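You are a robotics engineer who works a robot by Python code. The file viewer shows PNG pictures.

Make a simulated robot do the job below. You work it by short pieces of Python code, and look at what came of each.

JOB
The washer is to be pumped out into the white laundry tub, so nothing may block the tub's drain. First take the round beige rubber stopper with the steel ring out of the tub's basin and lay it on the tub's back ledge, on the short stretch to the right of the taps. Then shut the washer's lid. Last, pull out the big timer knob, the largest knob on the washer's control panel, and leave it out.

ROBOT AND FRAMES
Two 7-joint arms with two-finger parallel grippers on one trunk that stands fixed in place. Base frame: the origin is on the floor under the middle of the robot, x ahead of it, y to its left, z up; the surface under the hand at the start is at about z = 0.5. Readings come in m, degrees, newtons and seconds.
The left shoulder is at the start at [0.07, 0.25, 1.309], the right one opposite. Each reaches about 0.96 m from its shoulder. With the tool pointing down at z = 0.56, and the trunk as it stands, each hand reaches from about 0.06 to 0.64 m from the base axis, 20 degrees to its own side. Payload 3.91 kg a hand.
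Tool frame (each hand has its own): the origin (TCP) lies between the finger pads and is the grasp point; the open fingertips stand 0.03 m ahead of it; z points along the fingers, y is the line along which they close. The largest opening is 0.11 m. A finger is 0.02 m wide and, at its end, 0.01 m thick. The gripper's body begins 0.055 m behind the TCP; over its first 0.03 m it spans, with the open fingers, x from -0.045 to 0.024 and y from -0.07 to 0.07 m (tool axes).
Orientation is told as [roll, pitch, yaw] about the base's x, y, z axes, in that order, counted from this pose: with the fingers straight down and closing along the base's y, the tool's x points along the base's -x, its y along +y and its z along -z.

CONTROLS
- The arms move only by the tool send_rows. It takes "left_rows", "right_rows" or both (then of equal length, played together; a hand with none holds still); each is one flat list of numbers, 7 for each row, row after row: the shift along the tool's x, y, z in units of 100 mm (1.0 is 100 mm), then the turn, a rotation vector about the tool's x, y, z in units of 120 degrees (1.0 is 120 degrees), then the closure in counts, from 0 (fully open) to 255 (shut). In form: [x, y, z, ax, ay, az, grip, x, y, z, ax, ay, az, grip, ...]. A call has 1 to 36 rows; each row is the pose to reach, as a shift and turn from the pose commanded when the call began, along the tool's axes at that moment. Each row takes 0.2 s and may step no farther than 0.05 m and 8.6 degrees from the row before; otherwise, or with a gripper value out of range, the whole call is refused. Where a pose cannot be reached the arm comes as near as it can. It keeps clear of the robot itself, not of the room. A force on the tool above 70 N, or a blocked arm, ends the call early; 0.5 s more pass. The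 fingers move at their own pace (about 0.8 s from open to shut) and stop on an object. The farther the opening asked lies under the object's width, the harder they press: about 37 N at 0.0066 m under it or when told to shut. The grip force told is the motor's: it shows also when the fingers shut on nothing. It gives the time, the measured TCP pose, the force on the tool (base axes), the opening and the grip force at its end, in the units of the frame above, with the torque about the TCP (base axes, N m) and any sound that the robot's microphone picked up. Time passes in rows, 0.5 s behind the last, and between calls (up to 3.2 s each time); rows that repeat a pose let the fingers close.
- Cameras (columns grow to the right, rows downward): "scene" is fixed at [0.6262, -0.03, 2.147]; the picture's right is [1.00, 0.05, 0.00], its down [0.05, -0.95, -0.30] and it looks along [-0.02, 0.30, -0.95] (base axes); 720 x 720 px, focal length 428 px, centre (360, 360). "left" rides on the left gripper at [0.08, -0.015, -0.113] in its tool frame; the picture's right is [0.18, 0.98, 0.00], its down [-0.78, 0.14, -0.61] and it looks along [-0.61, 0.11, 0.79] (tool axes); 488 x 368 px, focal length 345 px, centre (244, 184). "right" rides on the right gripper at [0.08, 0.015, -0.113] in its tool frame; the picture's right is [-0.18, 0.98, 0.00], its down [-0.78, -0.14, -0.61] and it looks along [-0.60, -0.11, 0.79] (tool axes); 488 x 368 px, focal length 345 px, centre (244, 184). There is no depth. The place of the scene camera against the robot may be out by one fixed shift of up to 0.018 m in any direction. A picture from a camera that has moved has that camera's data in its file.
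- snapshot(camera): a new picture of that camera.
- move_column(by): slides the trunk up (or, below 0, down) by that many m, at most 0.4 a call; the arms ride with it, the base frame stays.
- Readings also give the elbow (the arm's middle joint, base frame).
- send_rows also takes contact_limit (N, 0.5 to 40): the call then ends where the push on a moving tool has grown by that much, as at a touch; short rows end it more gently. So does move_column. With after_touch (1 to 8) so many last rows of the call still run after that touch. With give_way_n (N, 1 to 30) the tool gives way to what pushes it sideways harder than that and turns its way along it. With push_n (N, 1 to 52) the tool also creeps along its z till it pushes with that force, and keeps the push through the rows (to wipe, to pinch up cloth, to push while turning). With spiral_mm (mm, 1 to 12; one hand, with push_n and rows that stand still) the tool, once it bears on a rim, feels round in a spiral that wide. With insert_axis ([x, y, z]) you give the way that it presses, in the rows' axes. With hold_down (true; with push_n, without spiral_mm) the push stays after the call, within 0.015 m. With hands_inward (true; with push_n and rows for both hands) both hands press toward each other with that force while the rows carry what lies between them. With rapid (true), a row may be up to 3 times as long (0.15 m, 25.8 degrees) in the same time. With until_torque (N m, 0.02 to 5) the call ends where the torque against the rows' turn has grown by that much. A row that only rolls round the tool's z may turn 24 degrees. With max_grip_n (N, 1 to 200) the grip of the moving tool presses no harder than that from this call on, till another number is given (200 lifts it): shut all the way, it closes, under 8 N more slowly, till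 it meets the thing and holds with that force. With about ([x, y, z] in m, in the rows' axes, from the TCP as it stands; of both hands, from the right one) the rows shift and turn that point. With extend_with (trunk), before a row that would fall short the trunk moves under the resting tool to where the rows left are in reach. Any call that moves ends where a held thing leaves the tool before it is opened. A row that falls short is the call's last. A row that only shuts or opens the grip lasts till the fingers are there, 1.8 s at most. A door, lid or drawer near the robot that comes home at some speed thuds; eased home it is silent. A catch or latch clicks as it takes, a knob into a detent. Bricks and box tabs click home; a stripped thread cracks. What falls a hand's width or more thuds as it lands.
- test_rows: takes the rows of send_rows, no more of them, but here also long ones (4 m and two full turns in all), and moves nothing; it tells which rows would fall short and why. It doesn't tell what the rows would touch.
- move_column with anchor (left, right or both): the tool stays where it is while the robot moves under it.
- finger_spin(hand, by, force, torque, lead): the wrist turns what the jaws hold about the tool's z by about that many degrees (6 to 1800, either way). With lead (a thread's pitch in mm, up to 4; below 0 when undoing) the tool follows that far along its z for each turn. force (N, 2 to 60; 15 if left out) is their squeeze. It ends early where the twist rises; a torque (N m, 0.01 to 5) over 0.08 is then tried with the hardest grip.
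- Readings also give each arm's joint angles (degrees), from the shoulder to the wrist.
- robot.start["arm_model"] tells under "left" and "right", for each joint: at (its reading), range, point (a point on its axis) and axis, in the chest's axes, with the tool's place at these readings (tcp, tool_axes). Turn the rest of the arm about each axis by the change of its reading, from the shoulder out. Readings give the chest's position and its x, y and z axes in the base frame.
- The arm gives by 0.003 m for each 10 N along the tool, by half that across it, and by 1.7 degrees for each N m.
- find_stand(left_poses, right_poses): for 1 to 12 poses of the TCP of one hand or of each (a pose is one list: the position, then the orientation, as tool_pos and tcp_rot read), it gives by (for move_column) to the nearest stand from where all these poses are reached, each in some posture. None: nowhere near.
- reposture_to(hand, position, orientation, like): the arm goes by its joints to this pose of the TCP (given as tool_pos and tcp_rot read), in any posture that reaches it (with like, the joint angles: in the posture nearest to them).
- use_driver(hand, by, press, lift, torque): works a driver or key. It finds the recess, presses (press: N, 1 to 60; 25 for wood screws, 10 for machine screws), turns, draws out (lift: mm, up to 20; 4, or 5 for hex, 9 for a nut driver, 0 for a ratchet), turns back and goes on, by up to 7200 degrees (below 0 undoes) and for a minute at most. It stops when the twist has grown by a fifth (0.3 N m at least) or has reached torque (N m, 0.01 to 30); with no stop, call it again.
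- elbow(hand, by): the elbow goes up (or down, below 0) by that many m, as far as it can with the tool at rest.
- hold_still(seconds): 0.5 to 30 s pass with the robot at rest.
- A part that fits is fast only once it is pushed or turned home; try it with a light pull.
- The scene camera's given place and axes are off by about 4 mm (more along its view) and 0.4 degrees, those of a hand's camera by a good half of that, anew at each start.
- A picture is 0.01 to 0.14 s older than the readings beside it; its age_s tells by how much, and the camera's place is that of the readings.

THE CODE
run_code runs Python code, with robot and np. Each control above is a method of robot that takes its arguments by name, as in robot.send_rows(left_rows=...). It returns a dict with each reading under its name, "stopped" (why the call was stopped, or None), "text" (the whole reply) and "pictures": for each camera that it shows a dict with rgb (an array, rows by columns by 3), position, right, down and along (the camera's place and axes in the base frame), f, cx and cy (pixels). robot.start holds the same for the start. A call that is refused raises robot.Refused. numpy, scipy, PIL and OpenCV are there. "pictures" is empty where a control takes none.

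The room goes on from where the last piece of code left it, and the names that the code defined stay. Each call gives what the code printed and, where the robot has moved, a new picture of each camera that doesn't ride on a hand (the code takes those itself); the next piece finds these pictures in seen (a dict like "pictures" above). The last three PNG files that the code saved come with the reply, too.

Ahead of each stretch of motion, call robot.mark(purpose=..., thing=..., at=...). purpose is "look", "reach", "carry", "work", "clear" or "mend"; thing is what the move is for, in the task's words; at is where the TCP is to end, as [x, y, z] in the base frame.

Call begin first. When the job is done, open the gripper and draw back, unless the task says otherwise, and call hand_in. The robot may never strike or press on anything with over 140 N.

Request:
begin()

```text
The code runs in /workdir/runs/start0.
clock: 0.0
left_tool_pos: [0.4107, 0.542, 1.5079]
left_tcp_rot: [0.0, -0.1, -0.1]
left_contact_force: [-0.1, -0.4, -0.8]
left_moment: [0.01, -0.02, -0.01]
left_grip_width: 0.11
left_grip_force: 0.0
left_joint angles: [124.8, -8.9, 70.2, 85.9, 54.4, 113.6, 89.0]
left_elbow: [0.3936, 0.2052, 1.5419]
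right_tool_pos: [0.4965, 0.0661, 1.5396]
right_tcp_rot: [0.0, 0.1, 0.0]
right_contact_force: [1.3, -0.3, 0.2]
right_moment: [-0.01, -0.03, 0.02]
right_grip_width: 0.11
right_grip_force: 0.0
right_joint angles: [128.9, 2.4, -79.3, 64.3, -57.3, 115.1, -106.8]
right_elbow: [0.3777, -0.2458, 1.5644]
trunk travel left (down, up): [-0.744, 0.196]
chest position: [0.0053, 0.0005, 1.3081]
chest axes: [[1.0, -0.0002, -0.0038], [0.0002, 1.0, -0.001], [0.0038, 0.001, 1.0]]
at 0 s; pictures: scene
```

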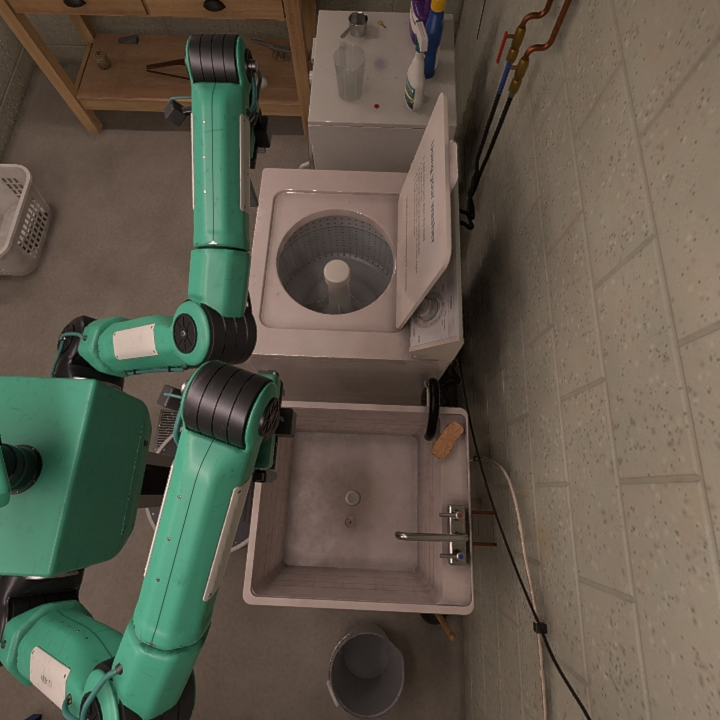

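```python
from PIL import Image
import json
print(robot.start.keys())
print(robot.start['text'])
print(robot.start['arm_model'])
sc=robot.start['pictures']['scene']
print({k:v for k,v in sc.items() if k!='rgb'})
def crop(p,box,name,s=4):
    im=Image.fromarray(np.asarray(p['rgb']).astype(np.uint8)).crop(box)
    im=im.resize((im.width*s,im.height*s),Image.LANCZOS); im.save(name)
crop(sc,(230,370,510,650),'tub.png',4)
crop(sc,(230,80,510,380),'wash.png',4)
L=robot.snapshot(camera='left'); R=robot.snapshot(camera='right')
print(L['text'])
l=L['pictures']['left']; r=R['pictures']['right']
Image.fromarray(np.hstack([l['rgb'],r['rgb']]).astype(np.uint8)).resize((1952,736),Image.LANCZOS).save('hands.png')
```

```text
dict_keys(['stopped', 'text', 'clock', 'left_tool_pos', 'left_tcp_rot', 'left_contact_force', 'left_moment', 'left_grip_width', 'left_grip_force', 'left_joint angles', 'left_elbow', 'right_tool_pos', 'right_tcp_rot', 'right_contact_force', 'right_moment', 'right_grip_width', 'right_grip_force', 'right_joint angles', 'right_elbow', 'trunk travel left (down, up)', 'chest position', 'chest axes', 'pictures', 'arm_model'])
clock: 0.0
left_tool_pos: [0.4107, 0.542, 1.5079]
left_tcp_rot: [0.0, -0.1, -0.1]
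left_contact_force: [-0.1, -0.4, -0.8]
left_moment: [0.01, -0.02, -0.01]
left_grip_width: 0.11
left_grip_force: 0.0
left_joint angles: [124.8, -8.9, 70.2, 85.9, 54.4, 113.6, 89.0]
left_elbow: [0.3936, 0.2052, 1.5419]
right_tool_pos: [0.4965, 0.0661, 1.5396]
right_tcp_rot: [0.0, 0.1, 0.0]
right_contact_force: [1.3, -0.3, 0.2]
right_moment: [-0.01, -0.03, 0.02]
right_grip_width: 0.11
right_grip_force: 0.0
right_joint angles: [128.9, 2.4, -79.3, 64.3, -57.3, 115.1, -106.8]
right_elbow: [0.3777, -0.2458, 1.5644]
trunk travel left (down, up): [-0.744, 0.196]
chest position: [0.0053, 0.0005, 1.3081]
chest axes: [[1.0, -0.0002, -0.0038], [0.0002, 1.0, -0.001], [0.0038, 0.001, 1.0]]
{'left': {'at': [124.78, -8.9, 70.17, 85.87, 54.39, 113.61, 89.04], 'range': [[-66.0, 170.0], [-23.0, 147.0], [-147.0, 147.0], [2.0, 144.0], [-164.0, 164.0], [-115.0, 115.0], [-172.0, 172.0]], 'point': [[0.065, 0.1731, 0.0008], [0.065, 0.2487, 0.0008], [0.1621, 0.2301, 0.0688], [0.3872, 0.2052, 0.2347], [0.4015, 0.3091, 0.2931], [0.3972, 0.5395, 0.3942], [0.3976, 0.5396, 0.3392]], 'axis': [[0.0, -1.0, -0.001], [-0.5735, -0.0008, 0.8192], [-0.8093, 0.1552, -0.5665], [-0.5825, -0.3359, 0.7402], [0.0169, -0.9154, -0.4021], [-0.9999, -0.0154, -0.0071], [-0.0071, -0.0019, 1.0]], 'slides': [False, False, False, False, False, False, False], 'tcp': [0.3986, 0.5398, 0.2042], 'tool_axes': [[-1.0, 0.0014, -0.007], [0.0014, 1.0, 0.0019], [0.0071, 0.0019, -1.0]]}, 'right': {'at': [128.91, 2.42, -79.27, 64.33, -57.26, 115.1, -106.8], 'range': [[-66.0, 170.0], [-23.0, 147.0], [-147.0, 147.0], [2.0, 144.0], [-164.0, 164.0], [-115.0, 115.0], [-172.0, 172.0]], 'point': [[0.065, -0.1757, 0.0004], [0.065, -0.2513, 0.0003], [0.158, -0.2565, 0.076], [0.3733, -0.2488, 0.2559], [0.4187, -0.1555, 0.3164], [0.4838, 0.0624, 0.4241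], [0.4842, 0.0625, 0.3691]], 'axis': [[0.0, -1.0, -0.001], [0.631, 0.0008, -0.7758], [0.7751, -0.0428, 0.6304], [-0.6261, -0.1868, 0.7571], [0.2588, 0.8661, 0.4277], [-0.9573, 0.289, -0.0061], [0.0069, 0.0019, -1.0]], 'slides': [False, False, False, False, False, False, False], 'tcp': [0.4851, 0.0627, 0.2341], 'tool_axes': [[-1.0, -0.0001, -0.0069], [-0.0001, 1.0, 0.0019], [0.0069, 0.0019, -1.0]]}}
{'position': array([ 0.6262, -0.03  ,  2.147 ]), 'right': array([0.9988, 0.0497, 0.    ]), 'down': array([ 0.0474, -0.9518, -0.3031]), 'along': array([-0.0151,  0.3027, -0.953 ]), 'f': 427.8, 'cx': 360.0, 'cy': 360.0, 'age_s': 0.106}
taken
at 0 s; pictures: tub.png, wash.png, hands.png
```

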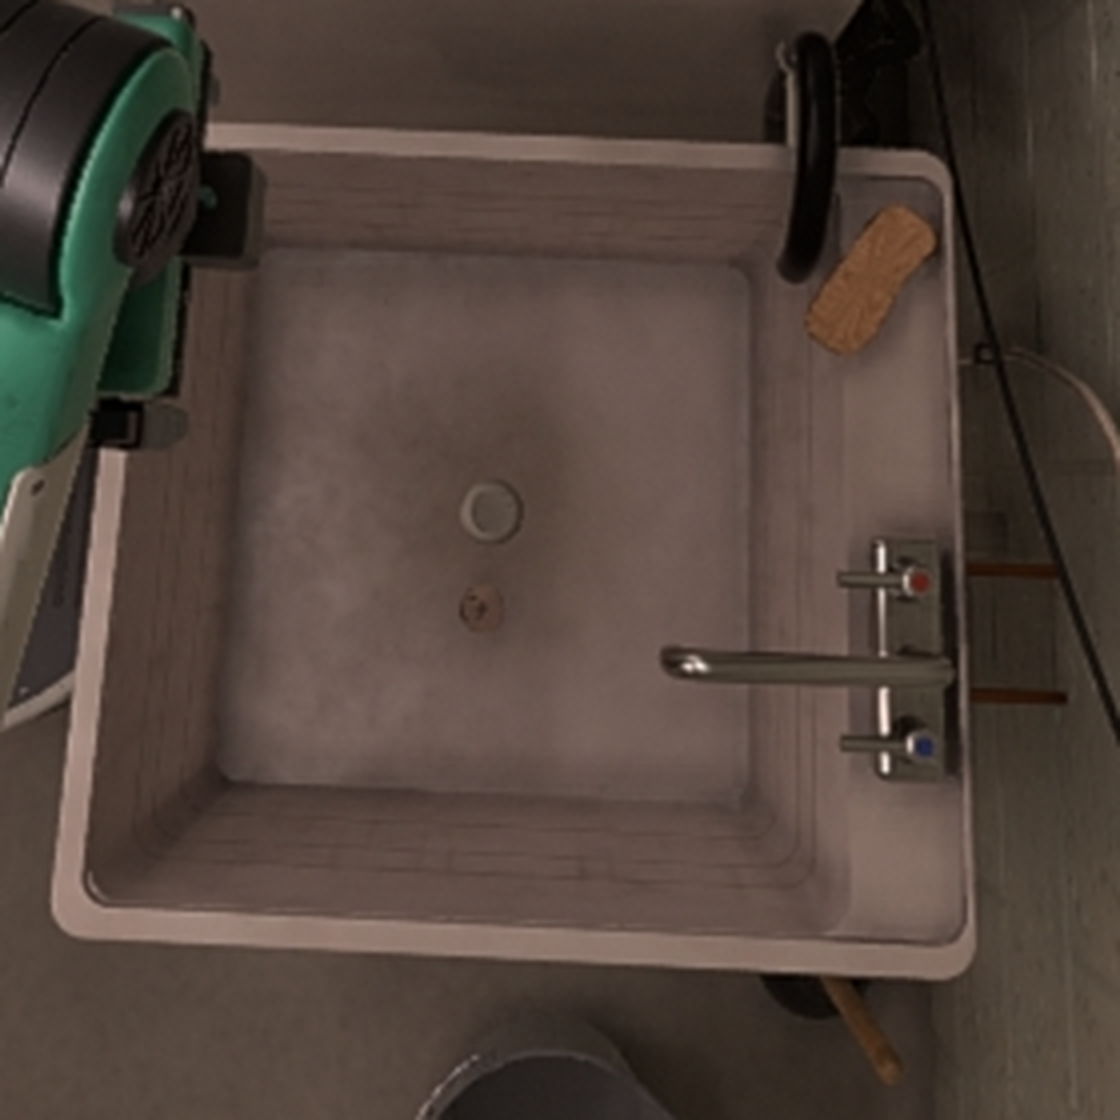

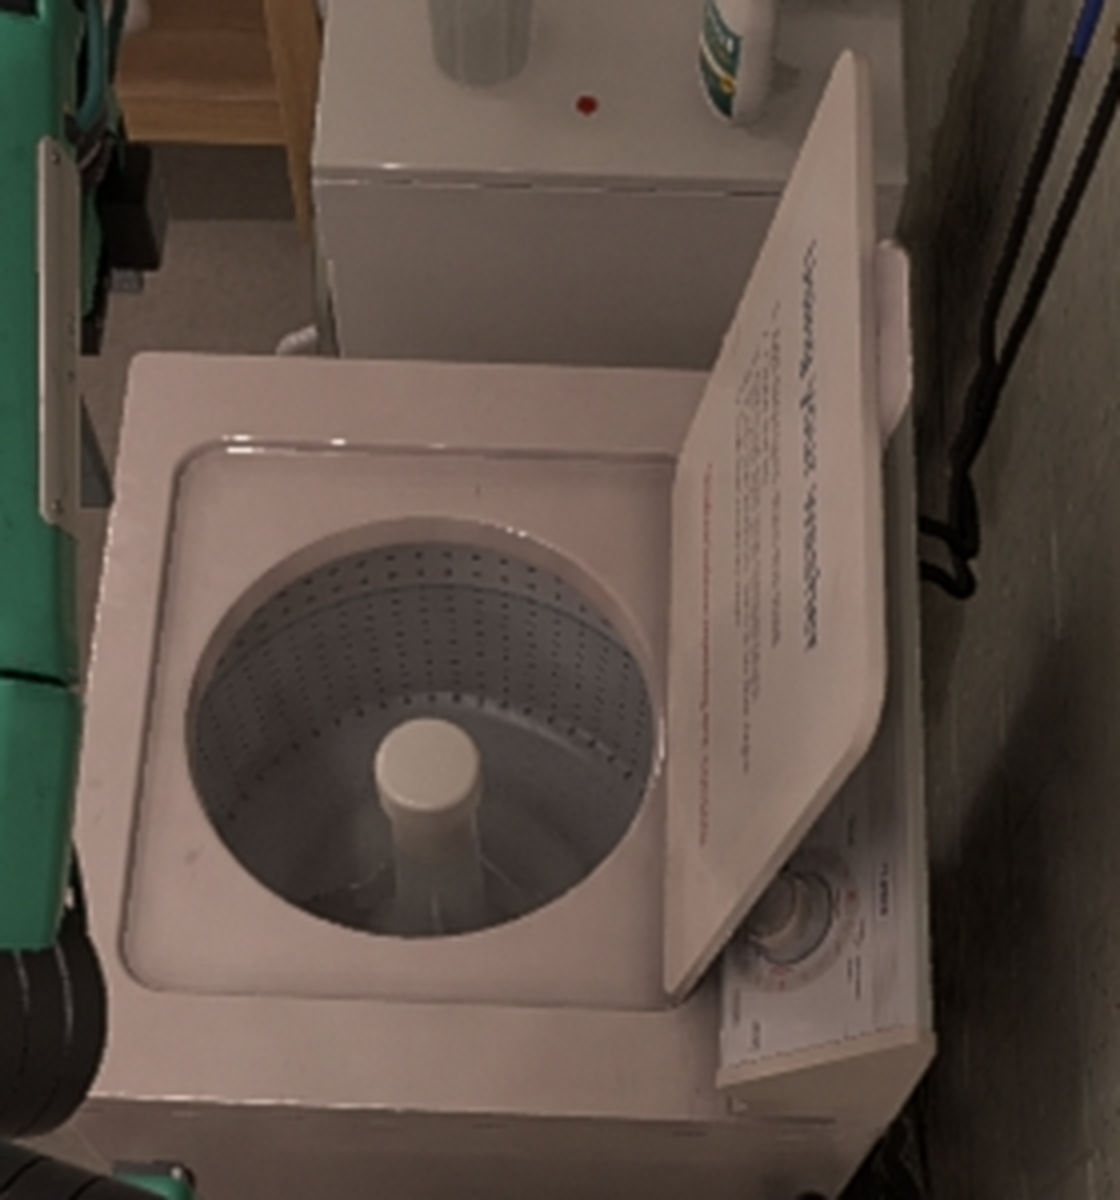

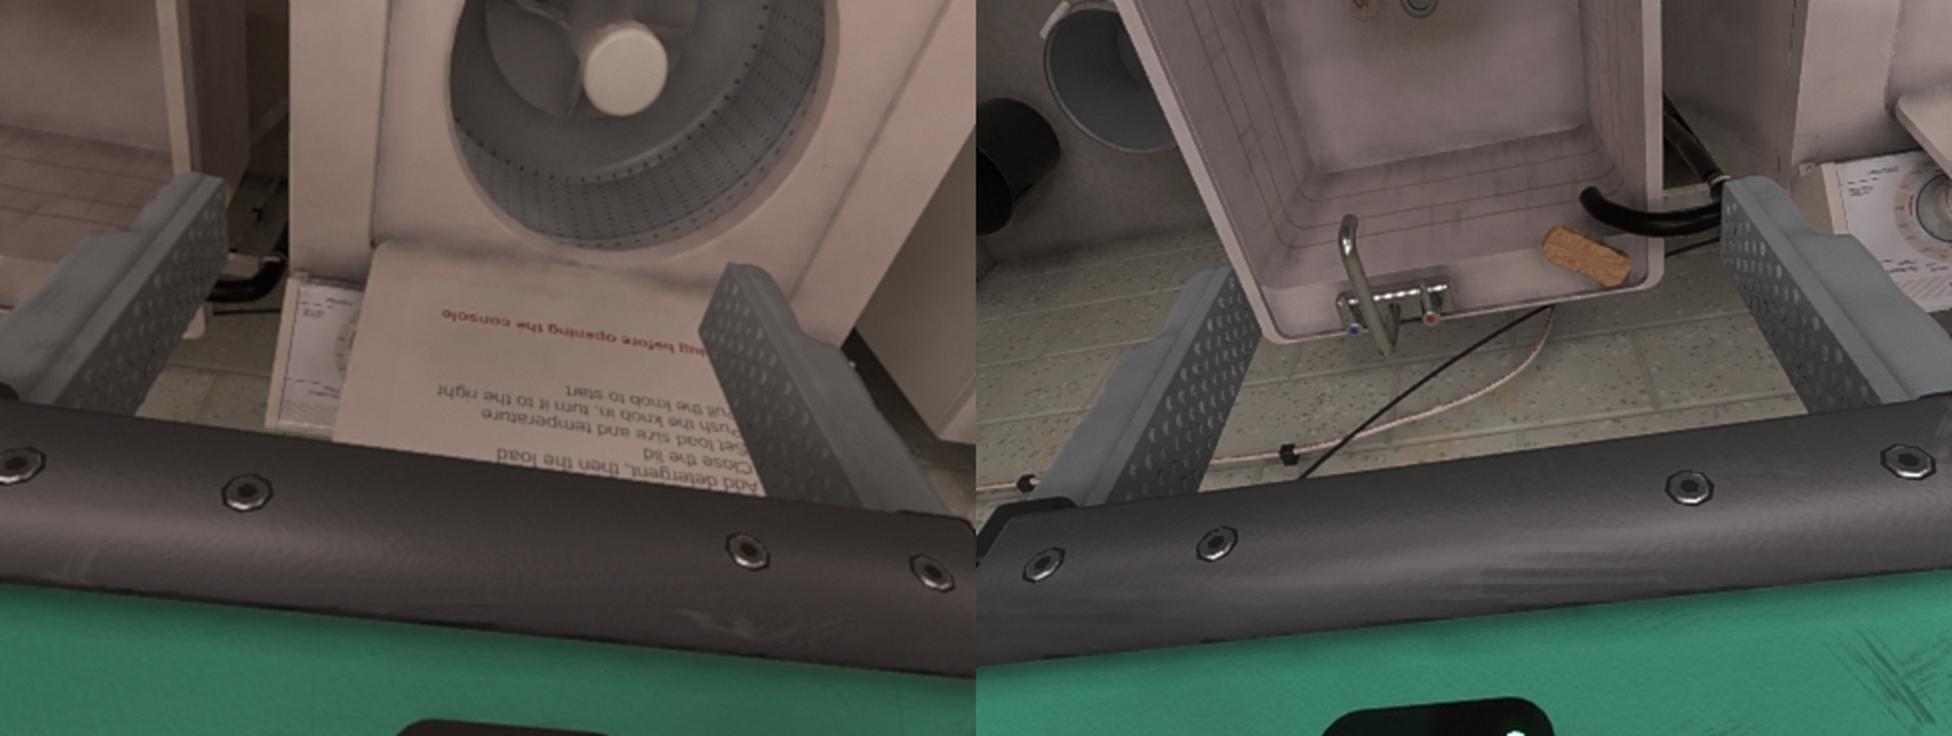

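```python
from scipy.spatial.transform import Rotation as Rot
def ray(p,u,v):
    d=np.array(p['along'])+np.array(p['right'])*(u-p['cx'])/p['f']+np.array(p['down'])*(v-p['cy'])/p['f']
    return np.array(p['position'],float),d/np.linalg.norm(d)
def onz(p,u,v,z):
    o,d=ray(p,u,v); return o+d*(z-o[2])/d[2]
def tri(*obs):
    A=np.zeros((3,3));b=np.zeros(3);rs=[]
    for p,u,v in obs:
        o,d=ray(p,u,v);M=np.eye(3)-np.outer(d,d);A+=M;b+=M@o;rs.append((o,M))
    x=np.linalg.solve(A,b)
    return x.round(4),[round(float(np.linalg.norm(M@(x-o))),4) for o,M in rs]
def proj(p,x):
    d=np.array(x)-np.array(p['position']);z=d@p['along']
    return np.array([p['cx']+p['f']*(d@p['right'])/z,p['cy']+p['f']*(d@p['down'])/z])
from PIL import ImageDraw
def gcrop(p,box,name,s=6,step=10,gain=1.0,pts=()):
    a=np.clip(np.asarray(p['rgb']).astype(float)*gain,0,255).astype(np.uint8)
    im=Image.fromarray(a).crop(box); im=im.resize((im.width*s,im.height*s),Image.BICUBIC)
    d=ImageDraw.Draw(im)
    for u in range((box[0]//step+1)*step,box[2],step):
        x=(u-box[0])*s; d.line([(x,0),(x,8)],fill='yellow'); d.text((x+2,8),str(u),fill='yellow')
    for v in range((box[1]//step+1)*step,box[3],step):
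        y=(v-box[1])*s; d.line([(0,y),(8,y)],fill='yellow'); d.text((10,y-4),str(v),fill='yellow')
    for X in pts:
        u,v=proj(p,X); x=(u-box[0])*s;y=(v-box[1])*s
        d.ellipse([x-2,y-2,x+2,y+2],outline='cyan')
    im.save(name)
l0,r0,sc0=l,r,sc
print({k:v for k,v in r.items() if k!='rgb'})
print({k:v for k,v in l.items() if k!='rgb'})
gcrop(r,(60,0,360,190),'a.png',5,gain=1.4)
gcrop(r,(350,0,488,190),'b.png',6,gain=1.3)
gcrop(sc,(330,480,490,625),'c.png',8,gain=1.5)
```

```text
{'position': array([0.4158, 0.0811, 1.6496]), 'right': array([1.782e-01, 9.840e-01, 7.000e-04]), 'down': array([ 0.7763, -0.141 ,  0.6144]), 'along': array([ 0.6047, -0.1089, -0.789 ]), 'f': 345.0, 'cx': 244.0, 'cy': 184.0, 'age_s': 0.102}
{'position': array([0.3293, 0.5276, 1.6213]), 'right': array([-0.177 ,  0.9842, -0.0011]), 'down': array([0.7759, 0.1403, 0.615 ]), 'along': array([ 0.6055,  0.1081, -0.7885]), 'f': 345.0, 'cx': 244.0, 'cy': 184.0, 'age_s': 0.12}
at 0 s; pictures: a.png, b.png, c.png
```

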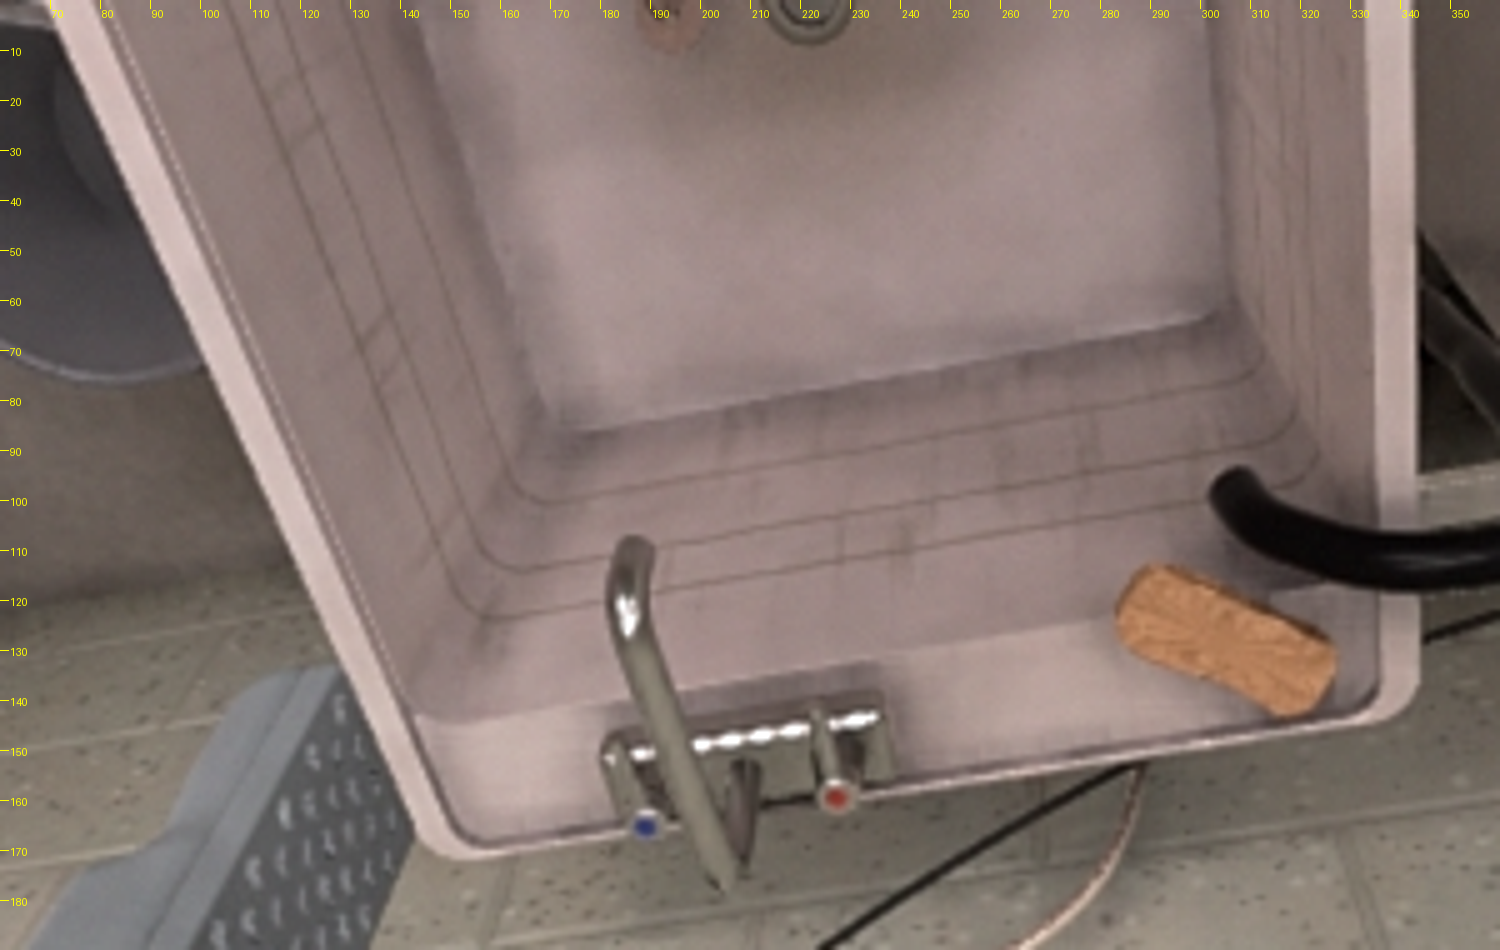

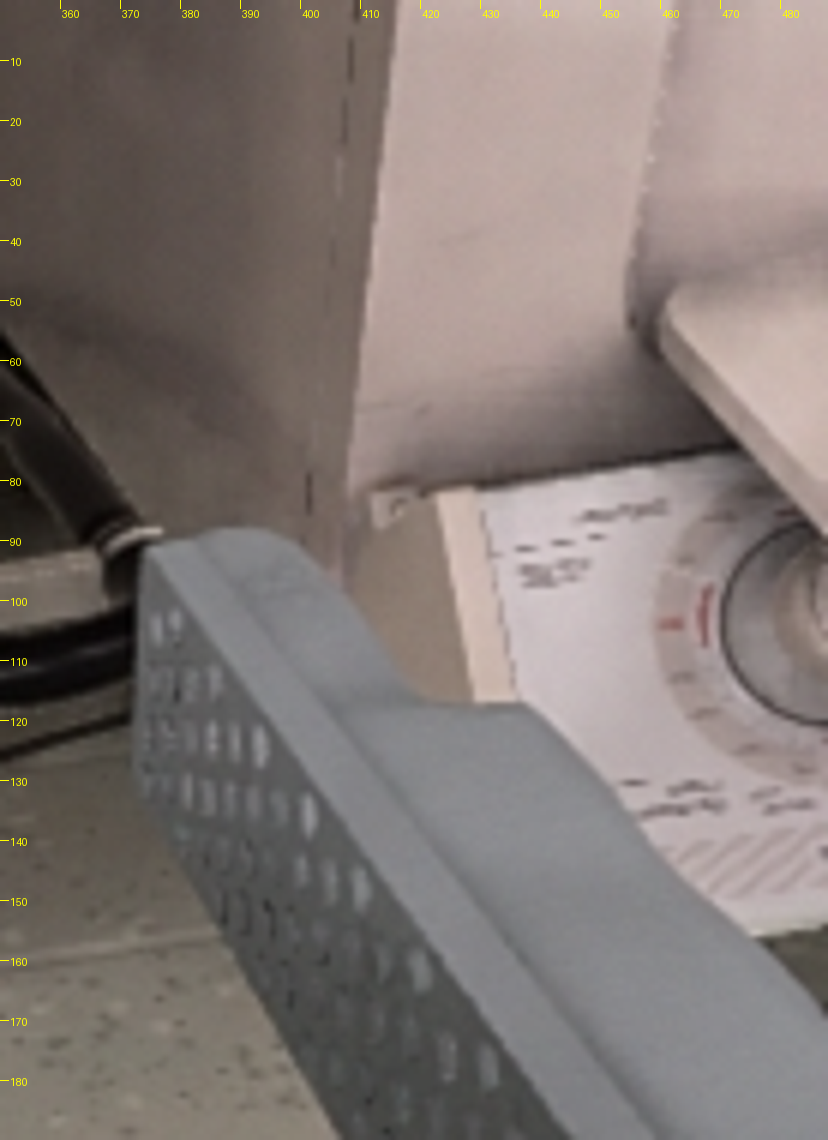

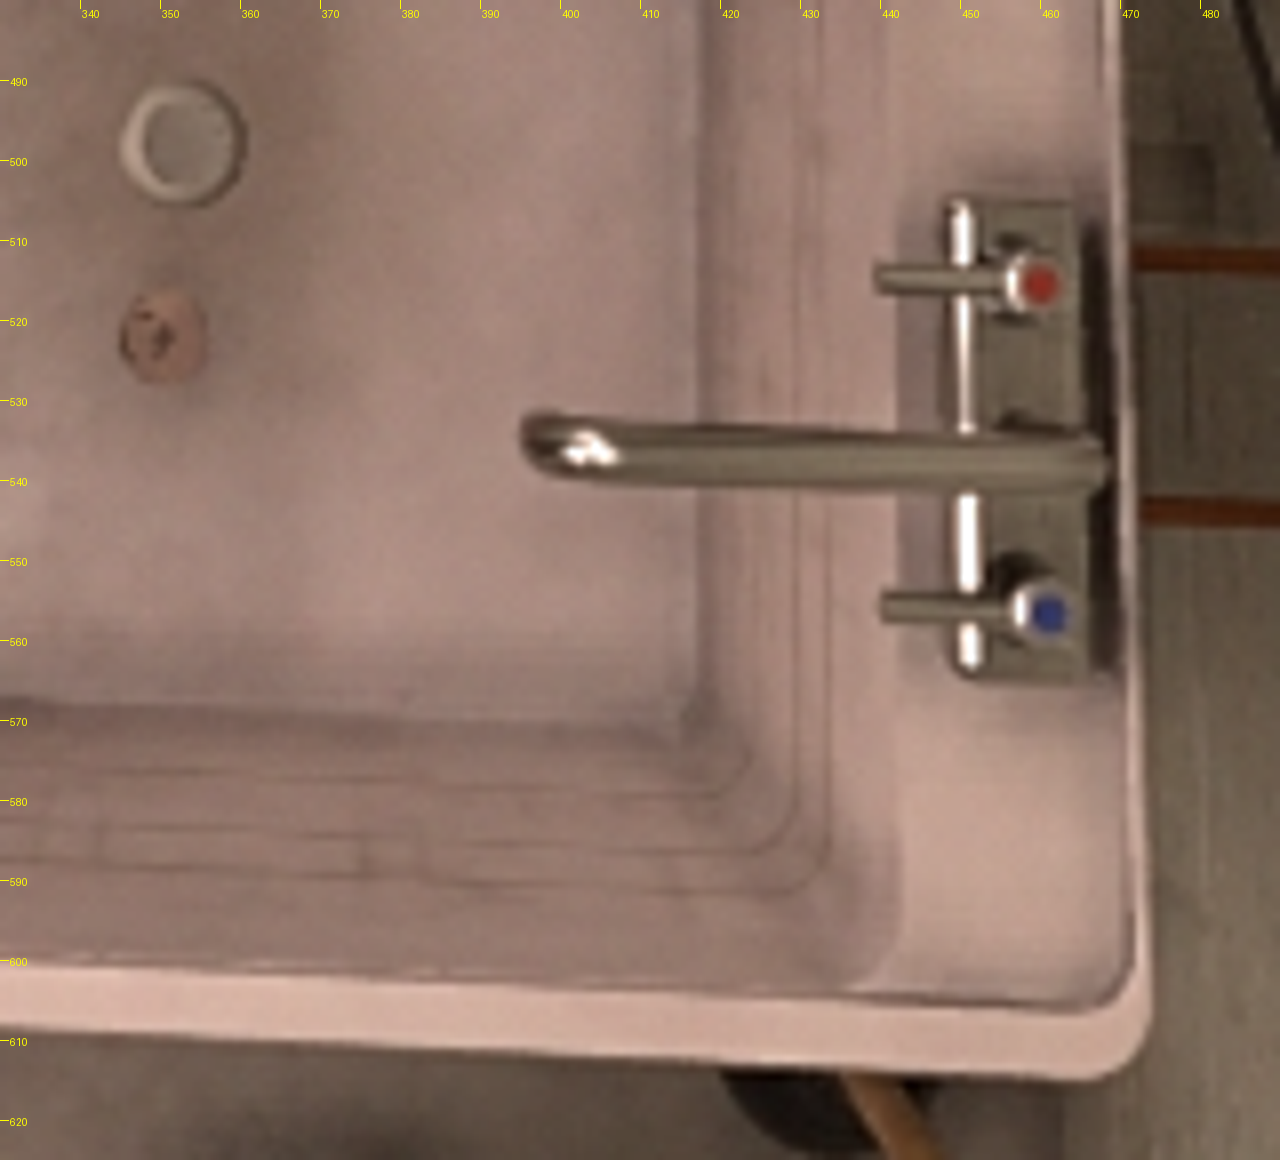

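```python
print('red',tri((sc,460,515.5),(r,227.2,159.5)))
print('blue',tri((sc,461.2,556.8),(r,189.2,165.3)))
print('drain',tri((sc,353,498),(r,222,1)))
print('stopper',tri((sc,350.5,522),(r,193.5,4)))
print('rim corner R',tri((sc,472,612.5),(r,146,170)))
print('rim corner L',tri((sc,466.5,409.5),(r,341.5,142)))
print('ledge front R',tri((sc,437,603.5),(r,143,143)))
print('floor corner R',tri((sc,416,570),(r,172,86)))
print('floor corner L',tri((sc,416,437),(r,304,62)))
print('spout tip',tri((sc,397.5,534),(r,186.5,109)))
print('spout top back',tri((sc,468,538),(r,205,178)))
print('brush',tri((sc,447.5,440),(r,305,128)))
print('lid hinge corner',tri((sc,397,328),(r,461,52),(l,187,122)))
print('panel corner',tri((sc,409.5,351),(r,423,82),(l,145,139)))
print('agit',tri((sc,337,271),(l,313,34)))
gcrop(l,(100,0,488,260),'a.png',4,gain=1.3,step=20)
gcrop(sc,(380,80,480,370),'b.png',5,gain=1.4)
```

```text
red (array([ 0.9077, -0.0603,  0.8883]), [0.0076, 0.0076])
blue (array([ 0.9105, -0.1658,  0.8832]), [0.0076, 0.0076])
drain (array([ 0.6043, -0.0299,  0.4688]), [0.0092, 0.0092])
stopper (array([ 0.5991, -0.1175,  0.4565]), [0.0066, 0.0066])
rim corner R (array([ 0.9523, -0.317 ,  0.8105]), [0.0042, 0.0042])
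rim corner L (array([0.9438, 0.2495, 0.8349]), [0.0072, 0.0072])
ledge front R (array([ 0.8579, -0.2953,  0.8132]), [0.0087, 0.0087])
floor corner R (array([ 0.844 , -0.2668,  0.45  ]), [0.0076, 0.0076])
floor corner L (array([0.8314, 0.2037, 0.4889]), [0.0067, 0.0067])
spout tip (array([ 0.7336, -0.1157,  0.9214]), [0.0062, 0.0062])
spout top back (array([ 0.9132, -0.1145,  0.9498]), [0.0056, 0.0056])
brush (array([0.8858, 0.1543, 0.8285]), [0.0081, 0.0081])
lid hinge corner (array([0.7105, 0.4681, 0.9338]), [0.0062, 0.0068, 0.0027])
panel corner (array([0.7462, 0.3844, 0.9696]), [0.0067, 0.0077, 0.0014])
agit (array([0.5078, 0.7146, 0.815 ]), [0.001, 0.001])
at 0 s; pictures: a.png, b.png
```

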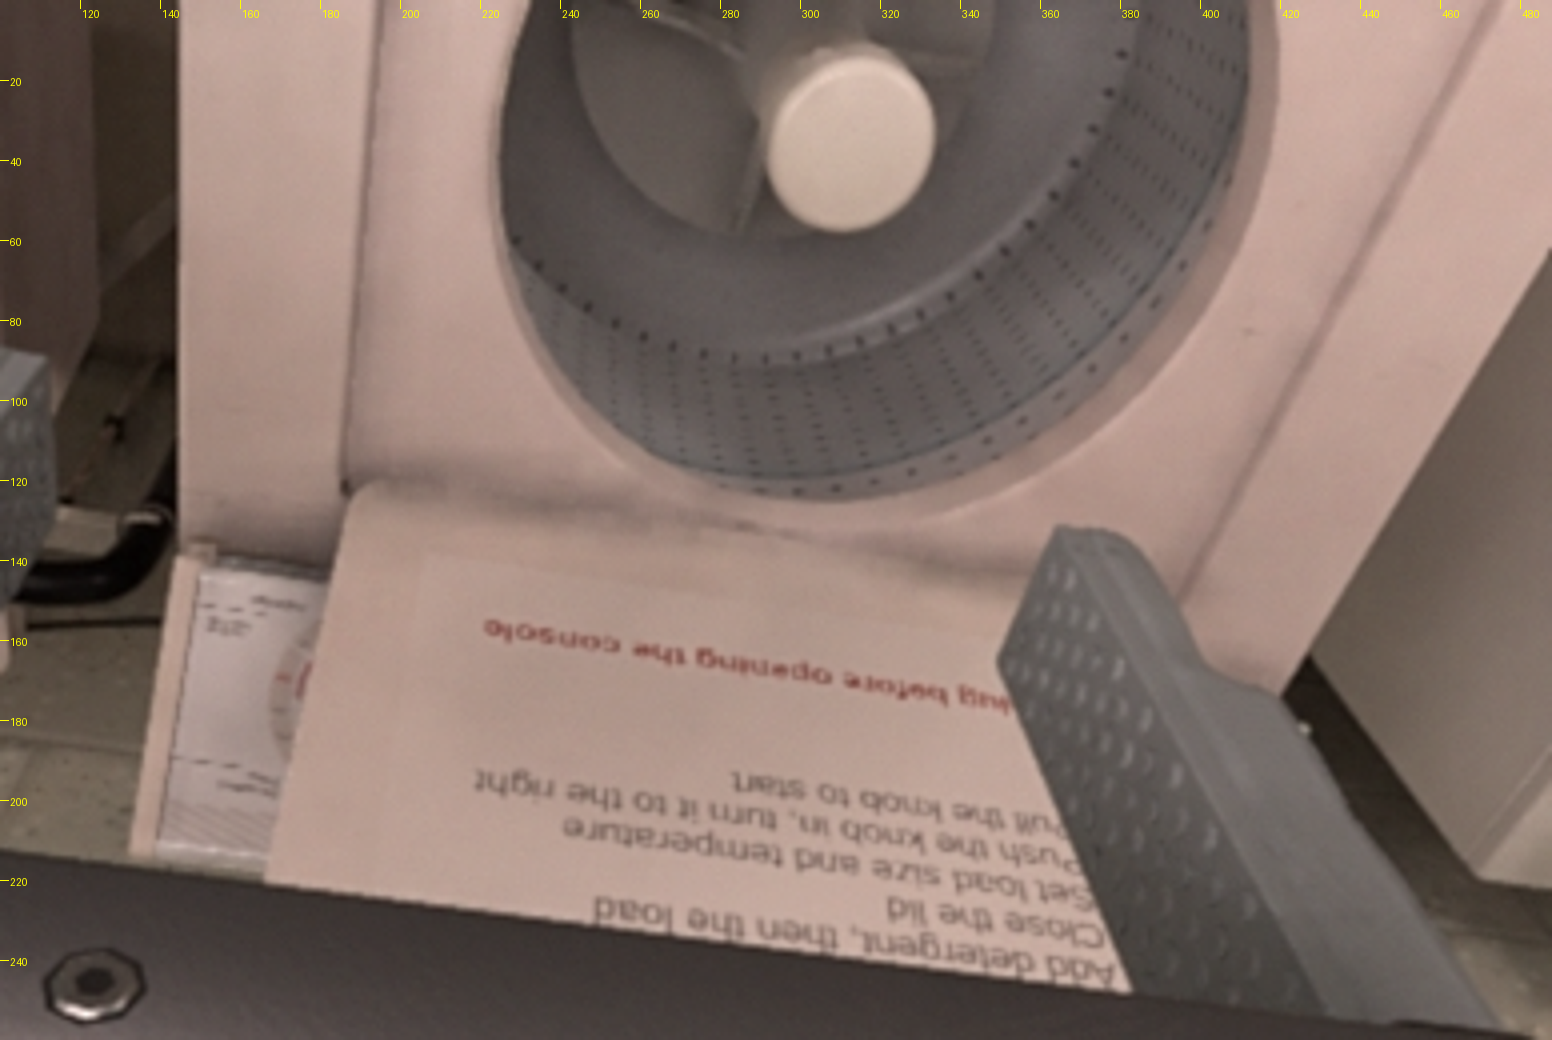

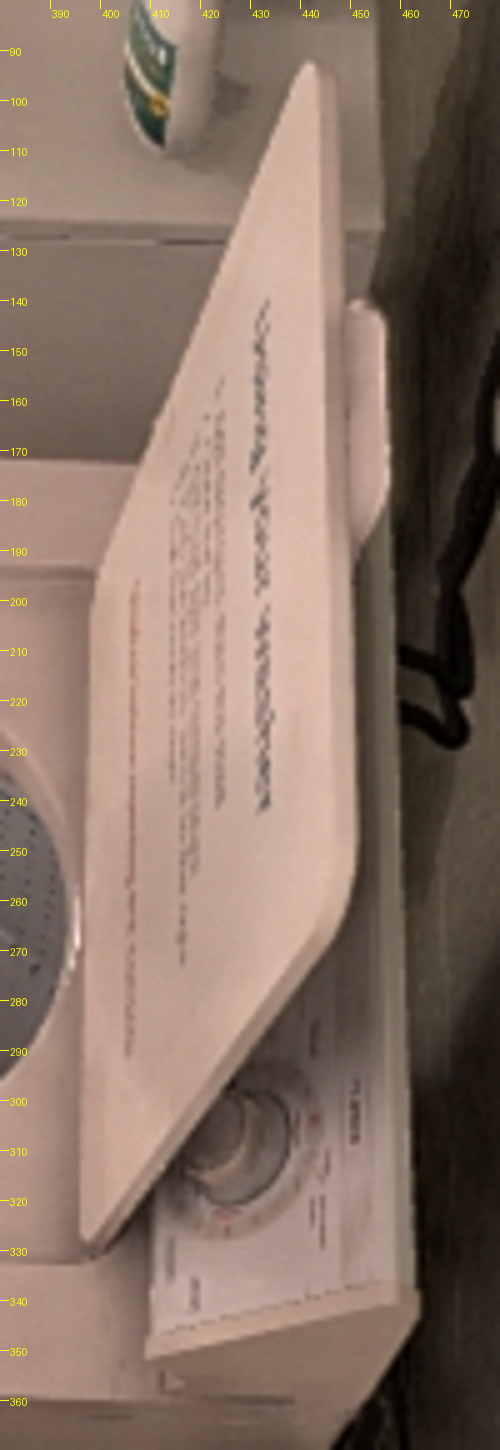

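```python
np.set_printoptions(precision=4,suppress=True,linewidth=160)
R0=np.diag([-1.,1,-1])
def Rm(rpy): return Rot.from_euler('xyz',rpy,degrees=True).as_matrix()@R0
def rpy(Rmat): return Rot.from_matrix(Rmat@R0.T).as_euler('xyz',degrees=True)
AM=robot.start['arm_model']
S=robot.start
def fk(hand,q,chest=None,axes=None):
    m=AM[hand]; chest=np.array(S['chest position'] if chest is None else chest); C=np.array(S['chest axes'] if axes is None else axes).T
    Rr=np.eye(3);t=np.zeros(3);pts=[]
    for i in range(7):
        p=np.array(m['point'][i]);a=np.array(m['axis'][i]);a=a/np.linalg.norm(a)
        pts.append(chest+C@(Rr@p+t))
        Q=Rot.from_rotvec(a*np.radians(q[i]-m['at'][i])).as_matrix()
        t=t+Rr@(p-Q@p);Rr=Rr@Q
    return chest+C@(Rr@np.array(m['tcp'])+t), C@Rr@np.array(m['tool_axes']).T, np.array(pts)
for h in('left','right'):
    p,Rr,pts=fk(h,S[h+'_joint angles']);print(p,rpy(Rr),pts)
def row(p0,Ra,p,Rb,g):
    return list(Ra.T@(np.array(p)-p0)*10)+list(Rot.from_matrix(Ra.T@Rb).as_rotvec(degrees=True)/120)+[g]
p0=np.array(S['right_tool_pos']);Ra=Rm(S['right_tcp_rot'])
print(Rm([0,-30,0]))
for pit in (-20,-25,-30,-35):
    print(pit,robot.find_stand(right_poses=[[0.587,-0.11,0.52,0,pit,0],[0.89,-0.245,0.84,0,pit,0],[0.88,-0.245,0.9,0,pit,0]])['text'])
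t=robot.test_rows(right_rows=row(p0,Ra,[0.58,-0.11,0.95],Rm([0,-30,0]),0)+row(p0,Ra,[0.587,-0.11,0.52],Rm([0,-30,0]),0))
print(t)
for n,uv in dict(FR=(245,602),FRin=(251,594),FL=(258,402),floorFR=(285,565),floorFL=(293,433)).items():
    print(n,onz(sc,*uv,0.83 if 'floor' not in n else 0.49))
```

```text
[0.4047 0.5404 1.5101] [ 0.0201 -0.2207 -0.1303] [[0.0703 0.1736 1.3085]
 [0.0704 0.2492 1.3084]
 [0.1677 0.2306 1.3761]
 [0.3934 0.2059 1.5412]
 [0.4079 0.3099 1.5994]
 [0.4039 0.5404 1.7001]
 [0.4042 0.5404 1.6451]]
[0.4916 0.0634 1.5401] [ 0.0239 -0.1955 -0.0488] [[ 0.0703 -0.1752  1.3084]
 [ 0.0703 -0.2508  1.3084]
 [ 0.1636 -0.2559  1.3837]
 [ 0.3796 -0.248   1.5628]
 [ 0.4253 -0.1546  1.623 ]
 [ 0.491   0.0634  1.7301]
 [ 0.4912  0.0634  1.6751]]
[[-0.866  0.     0.5  ]
 [ 0.     1.     0.   ]
 [-0.5    0.    -0.866]]
-20 by: None
-25 by: None
-30 by: -0.3
-35 by: -0.2
{'stopped': None, 'text': 'every row is in reach', 'every row is in reach': '', 'pictures': {}}
FR [ 0.3255 -0.3217  0.83  ]
FRin [ 0.3394 -0.3014  0.83  ]
FL [0.2931 0.2345 0.83  ]
floorFR [ 0.3735 -0.2746  0.49  ]
floorFL [0.3567 0.1885 0.49  ]
at 0 s; pictures: scene
```

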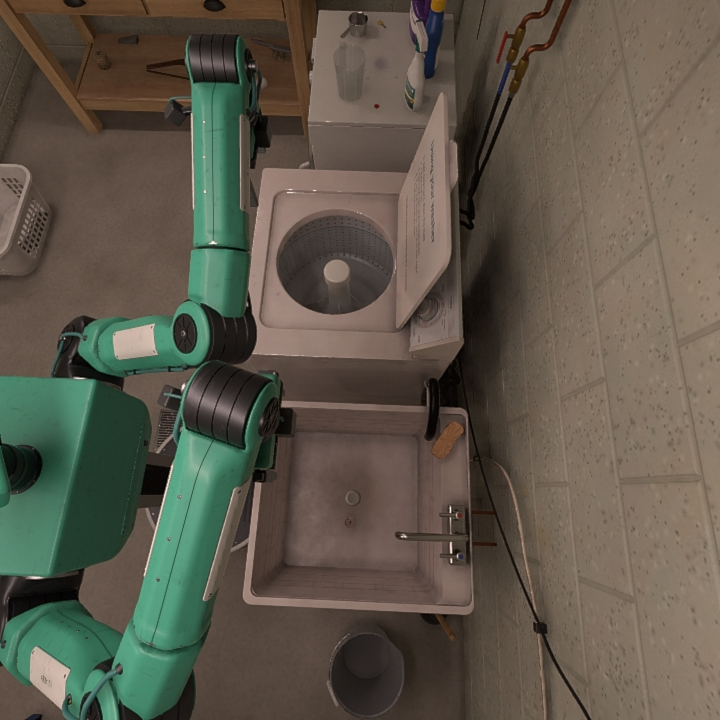

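```python
from scipy.optimize import least_squares
def ik(hand,p,Rt,q0,dz=0,w=0.002,elbow=None):
    chest=np.array(S['chest position'])+[0,0,dz]
    rg=np.array(AM[hand]['range'],float)
    q0=np.clip(np.array(q0,float),rg[:,0]+.01,rg[:,1]-.01)
    def f(q):
        a,B,pts=fk(hand,q,chest)
        e=[*(a-p),*(0.3*Rot.from_matrix(B@Rt.T).as_rotvec()),*(w*np.radians(q-q0))]
        if elbow is not None: e.append(0.2*(pts[3][elbow[0]]-elbow[1]))
        return e
    s=least_squares(f,q0,bounds=(rg[:,0],rg[:,1]))
    a,B,pts=fk(hand,s.x,chest)
    return s.x,np.linalg.norm(a-p),pts
def segd(a,b,c,d):
    t=np.linspace(0,1,60)[:,None];A=a+(b-a)*t;B=np.array(c)+(np.array(d)-c)*t
    return np.sqrt(((A[:,None]-B[None])**2).sum(-1)).min()
obst=dict(front=([0.34,-0.3,0.83],[0.31,0.23,0.83]),right=([0.34,-0.3,0.83],[0.95,-0.29,0.83]),spout=([0.735,-0.115,0.95],[0.91,-0.115,0.95]))
def clear(pts):
    return {k:round(min(segd(pts[1],pts[3],*v),segd(pts[3],pts[5],*v)),3) for k,v in obst.items()}
def simpath(hand,q,wps,n=12,verbose=True):
    for (pa,Ra_,za),(pb,Rb,zb) in zip(wps[:-1],wps[1:]):
        rv=Rot.from_matrix(Ra_.T@Rb).as_rotvec()
        for s in np.linspace(0,1,n+1)[1:]:
            q,e,pts=ik(hand,np.array(pa)*(1-s)+np.array(pb)*s,Ra_@Rot.from_rotvec(rv*s).as_matrix(),q,za*(1-s)+zb*s)
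        if verbose: print(np.round(pb,3),zb,q.round(0),round(e,4),'elbow',pts[3],clear(pts))
    return q
Rg=Rm([0,-35,0])
for dz in(-0.1,-0.2):
    q=simpath('right',S['right_joint angles'],[(p0,Ra,0),(p0+[0,0,dz],Ra,dz),([0.58,-0.11,0.95],Rg,dz),([0.58,-0.11,0.75],Rg,dz),([0.585,-0.11,0.52],Rg,dz)])
    for ey in(-0.4,-0.35,-0.3,-0.25,-0.2):
        qq,e,pts=ik('right',np.array([0.585,-0.11,0.52]),Rg,q,dz,elbow=(1,ey));print('  ',qq.round(0),round(e,4),pts[3],clear(pts))
```

```text
[0.496 0.066 1.44 ] -0.1 [ 129.    2.  -80.   63.  -57.  115. -108.] 0.0 elbow [ 0.3789 -0.2434  1.4635] {'front': np.float64(0.463), 'right': np.float64(0.467), 'spout': np.float64(0.636)}
[ 0.58 -0.11  0.95] -0.1 [  94.   33. -112.  117. -133.   71.  -84.] 0.0 elbow [ 0.4141 -0.4553  1.2275] {'front': np.float64(0.31), 'right': np.float64(0.323), 'spout': np.float64(0.306)}
[ 0.58 -0.11  0.75] -0.1 [  75.   27. -119.  101. -154.   61.  -75.] 0.0 elbow [ 0.419  -0.4181  1.1048] {'front': np.float64(0.161), 'right': np.float64(0.166), 'spout': np.float64(0.268)}
[ 0.585 -0.11   0.52 ] -0.1 [  58.    9. -135.   61. -164.   39.  -57.] 0.0 elbow [ 0.3996 -0.2982  0.9856] {'front': np.float64(0.099), 'right': np.float64(0.081), 'spout': np.float64(0.332)}
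   [  54.   13. -124.   61. -164.   41.  -68.] 0.0031 [ 0.3836 -0.3215  0.9693] {'front': np.float64(0.089), 'right': np.float64(0.064), 'spout': np.float64(0.34)}
   [  56.   11. -129.   61. -164.   40.  -64.] 0.0015 [ 0.3906 -0.3118  0.976 ] {'front': np.float64(0.094), 'right': np.float64(0.071), 'spout': np.float64(0.337)}
   [  58.    9. -135.   61. -164.   40.  -57.] 0.0001 [ 0.3993 -0.2987  0.9852] {'front': np.float64(0.099), 'right': np.float64(0.081), 'spout': np.float64(0.333)}
   [  62.    4. -147.   61. -161.   37.  -47.] 0.0006 [ 0.4151 -0.2663  1.0055] {'front': np.float64(0.112), 'right': np.float64(0.104), 'spout': np.float64(0.317)}
   [  62.    3. -147.   60. -160.   37.  -47.] 0.0023 [ 0.4147 -0.2644  1.0045] {'front': np.float64(0.112), 'right': np.float64(0.106), 'spout': np.float64(0.317)}
[0.496 0.066 1.34 ] -0.2 [ 129.    2.  -80.   63.  -57.  115. -108.] 0.0 elbow [ 0.3789 -0.2434  1.3635] {'front': np.float64(0.384), 'right': np.float64(0.39), 'spout': np.float64(0.56)}
[ 0.58 -0.11  0.95] -0.2 [ 103.   35. -105.  119. -120.   76.  -90.] 0.0 elbow [ 0.4003 -0.4662  1.1794] {'front': np.float64(0.31), 'right': np.float64(0.308), 'spout': np.float64(0.306)}
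[ 0.58 -0.11  0.75] -0.2 [  84.   31. -115.  111. -144.   67.  -80.] 0.0 elbow [ 0.4196 -0.4414  1.0633] {'front': np.float64(0.161), 'right': np.float64(0.149), 'spout': np.float64(0.268)}
[ 0.585 -0.11   0.52 ] -0.2 [  62.   21. -120.   81. -163.   52.  -72.] 0.0 elbow [ 0.4015 -0.3767  0.9219] {'front': np.float64(0.086), 'right': np.float64(0.015), 'spout': np.float64(0.353)}
   [  58.   23. -113.   82. -164.   53.  -78.] 0.0004 [ 0.3844 -0.3892  0.9022] {'front': np.float64(0.072), 'right': np.float64(0.002), 'spout': np.float64(0.361)}
   [  68.   17. -131.   81. -160.   49.  -62.] 0.0 [ 0.4258 -0.3503  0.9532] {'front': np.float64(0.108), 'right': np.float64(0.041), 'spout': np.float64(0.335)}
   [  75.    9. -146.   81. -158.   45.  -48.] 0.0 [ 0.4503 -0.3005  0.9925] {'front': np.float64(0.128), 'right': np.float64(0.082), 'spout': np.float64(0.307)}
   [  76.    8. -147.   81. -157.   45.  -47.] 0.0016 [ 0.452  -0.2935  0.9951] {'front': np.float64(0.129), 'right': np.float64(0.087), 'spout': np.float64(0.304)}
   [  76.    7. -147.   81. -157.   45.  -47.] 0.0033 [ 0.4521 -0.2913  0.9946] {'front': np.float64(0.13), 'right': np.float64(0.089), 'spout': np.float64(0.303)}
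at 0 s; pictures: none, as the robot has not moved
```

```python
def clear(pts):
    return {k:round(float(min(segd(pts[1],pts[3],*v),segd(pts[3],pts[5],*v))),3) for k,v in obst.items()}
for pit in(-20,-30):
  for yaw in(0,-25,-50):
    for dz in(0,-0.05,-0.1):
        Rg=Rm([0,pit,yaw]); g=np.array([0.6,-0.11,0.495])-0.025*Rg[:,2]
        q=simpath('right',S['right_joint angles'],[(p0,Ra,0),(p0+[0,0,dz],Ra,dz),(g+[0,0,0.4],Rg,dz),(g,Rg,dz)],n=6,verbose=False)
        q,e,pts=ik('right',g,Rg,q,dz)
        print(pit,yaw,dz,q.round(0),round(e,4),pts[3],clear(pts))
for pit in(-27,-30,-33):
  for dz in(-0.1,-0.15,-0.2,-0.25,-0.3):
        Rg=Rm([0,pit,0]); g=np.array([0.9,-0.245,0.82])-0.025*Rg[:,2]
        q,e,pts=ik('right',g,Rg,[90,10,-130,30,-150,50,-60],dz)
        print(pit,dz,q.round(0),round(e,4),pts[3],clear(pts))
```

```text
-20 0 0 [  37.   -8. -105.    6. -114.   21. -139.] 0.0045 [ 0.3056 -0.1783  0.9926] {'front': 0.076, 'right': 0.154, 'spout': 0.319}
-20 0 -0.05 [  48.    6. -119.   40. -131.   30. -104.] 0.0 [ 0.3626 -0.2747  0.9857] {'front': 0.101, 'right': 0.098, 'spout': 0.31}
-20 0 -0.1 [  54.   12. -118.   56. -136.   37.  -97.] 0.0 [ 0.3855 -0.3167  0.9704] {'front': 0.107, 'right': 0.07, 'spout': 0.309}
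-20 -25 0 [  38.  -10. -115.    6. -117.   28. -102.] 0.0138 [ 0.3057 -0.1641  0.9963] {'front': 0.08, 'right': 0.175, 'spout': 0.315}
-20 -25 -0.05 [  48.    1. -122.   34. -126.   38.  -82.] 0.0 [ 0.362  -0.2383  0.9844] {'front': 0.104, 'right': 0.128, 'spout': 0.303}
-20 -25 -0.1 [  56.    7. -123.   51. -130.   44.  -73.] 0.0 [ 0.3938 -0.2812  0.9744] {'front': 0.117, 'right': 0.099, 'spout': 0.297}
-20 -50 0 [  40.  -12. -122.    6. -111.   37.  -78.] 0.0283 [ 0.3097 -0.1545  1.0022] {'front': 0.09, 'right': 0.19, 'spout': 0.305}
-20 -50 -0.05 [  46.   -7. -122.   19. -114.   44.  -71.] 0.0 [ 0.3453 -0.1839  0.9751] {'front': 0.098, 'right': 0.166, 'spout': 0.298}
-20 -50 -0.1 [  56.    1. -126.   43. -118.   50.  -57.] 0.0 [ 0.3946 -0.2429  0.9737] {'front': 0.124, 'right': 0.127, 'spout': 0.284}
-30 0 0 [  37.   -5. -119.   14. -149.   17.  -91.] 0.0 [ 0.3032 -0.2011  0.9865] {'front': 0.058, 'right': 0.139, 'spout': 0.348}
-30 0 -0.05 [  47.    7. -120.   44. -158.   31.  -78.] 0.0 [ 0.3545 -0.2834  0.9782] {'front': 0.08, 'right': 0.088, 'spout': 0.339}
-30 0 -0.1 [  53.   13. -120.   59. -158.   39.  -78.] 0.0 [ 0.3767 -0.3235  0.9611] {'front': 0.087, 'right': 0.06, 'spout': 0.338}
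-30 -25 0 [  36.  -11. -123.    6. -136.   28.  -78.] 0.0122 [ 0.2909 -0.1566  0.9878] {'front': 0.057, 'right': 0.182, 'spout': 0.345}
-30 -25 -0.05 [  47.   -1. -127.   36. -142.   41.  -63.] 0.0 [ 0.3566 -0.2293  0.9793] {'front': 0.087, 'right': 0.133, 'spout': 0.327}
-30 -25 -0.1 [  55.    5. -127.   53. -144.   49.  -58.] 0.0 [ 0.3908 -0.2694  0.9691] {'front': 0.103, 'right': 0.104, 'spout': 0.318}
-30 -50 0 [  38.  -13. -130.    6. -120.   40.  -63.] 0.0332 [ 0.2976 -0.1432  0.9968] {'front': 0.073, 'right': 0.202, 'spout': 0.33}
-30 -50 -0.05 [  40.  -14. -126.    6. -121.   45.  -66.] 0.0004 [ 0.3098 -0.1356  0.9589] {'front': 0.065, 'right': 0.2, 'spout': 0.332}
-30 -50 -0.1 [  55.   -3. -131.   41. -125.   55.  -48.] 0.0 [ 0.3875 -0.2156  0.9666] {'front': 0.111, 'right': 0.145, 'spout': 0.303}
-27 -0.1 [  76.   13.  -93.   27. -100.   49. -161.] 0.0001 [ 0.4524 -0.3181  1.1094] {'front': 0.299, 'right': 0.188, 'spout': 0.144}
-27 -0.15 [  80.   16.  -95.   35.  -99.   52. -156.] 0.0001 [ 0.4539 -0.3434  1.0904] {'front': 0.278, 'right': 0.188, 'spout': 0.144}
-27 -0.2 [  84.   18.  -96.   39.  -99.   56. -155.] 0.0 [ 0.4541 -0.358   1.0687] {'front': 0.251, 'right': 0.188, 'spout': 0.144}
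-27 -0.25 [  88.   20.  -96.   42.  -98.   60. -154.] 0.0 [ 0.4536 -0.3658  1.0447] {'front': 0.221, 'right': 0.188, 'spout': 0.144}
-27 -0.3 [  92.   20.  -94.   43.  -97.   64. -155.] 0.0 [ 0.453  -0.3683  1.0188] {'front': 0.188, 'right': 0.184, 'spout': 0.144}
-30 -0.1 [  76.   15.  -97.   33. -101.   45. -155.] 0.0001 [ 0.4497 -0.3366  1.1133] {'front': 0.303, 'right': 0.183, 'spout': 0.142}
-30 -0.15 [  81.   18.  -99.   40. -101.   49. -152.] 0.0 [ 0.4509 -0.358   1.095 ] {'front': 0.282, 'right': 0.183, 'spout': 0.142}
-30 -0.2 [  85.   20.  -99.   44. -100.   52. -150.] 0.0 [ 0.4506 -0.3712  1.0734] {'front': 0.256, 'right': 0.183, 'spout': 0.142}
-30 -0.25 [  89.   21.  -98.   46.  -99.   56. -150.] 0.0 [ 0.4496 -0.3789  1.049 ] {'front': 0.225, 'right': 0.183, 'spout': 0.142}
-30 -0.3 [  92.   22.  -97.   47.  -98.   60. -151.] 0.0 [ 0.4484 -0.3818  1.0224] {'front': 0.192, 'right': 0.181, 'spout': 0.142}
-33 -0.1 [  77.   17. -101.   37. -102.   41. -149.] 0.0001 [ 0.4478 -0.3499  1.1188] {'front': 0.308, 'right': 0.177, 'spout': 0.139}
-33 -0.15 [  82.   20. -103.   44. -102.   45. -147.] 0.0 [ 0.4485 -0.3691  1.101 ] {'front': 0.288, 'right': 0.177, 'spout': 0.139}
-33 -0.2 [  86.   22. -103.   48. -101.   48. -146.] 0.0 [ 0.4476 -0.3817  1.0792] {'front': 0.261, 'right': 0.177, 'spout': 0.139}
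-33 -0.25 [  90.   23. -101.   50. -100.   52. -146.] 0.0 [ 0.4459 -0.3895  1.0542] {'front': 0.23, 'right': 0.177, 'spout': 0.139}
-33 -0.3 [  93.   24. -100.   51.  -99.   57. -148.] 0.0 [ 0.4442 -0.393   1.0269] {'front': 0.197, 'right': 0.176, 'spout': 0.139}
at 0 s; pictures: none, as the robot has not moved
```

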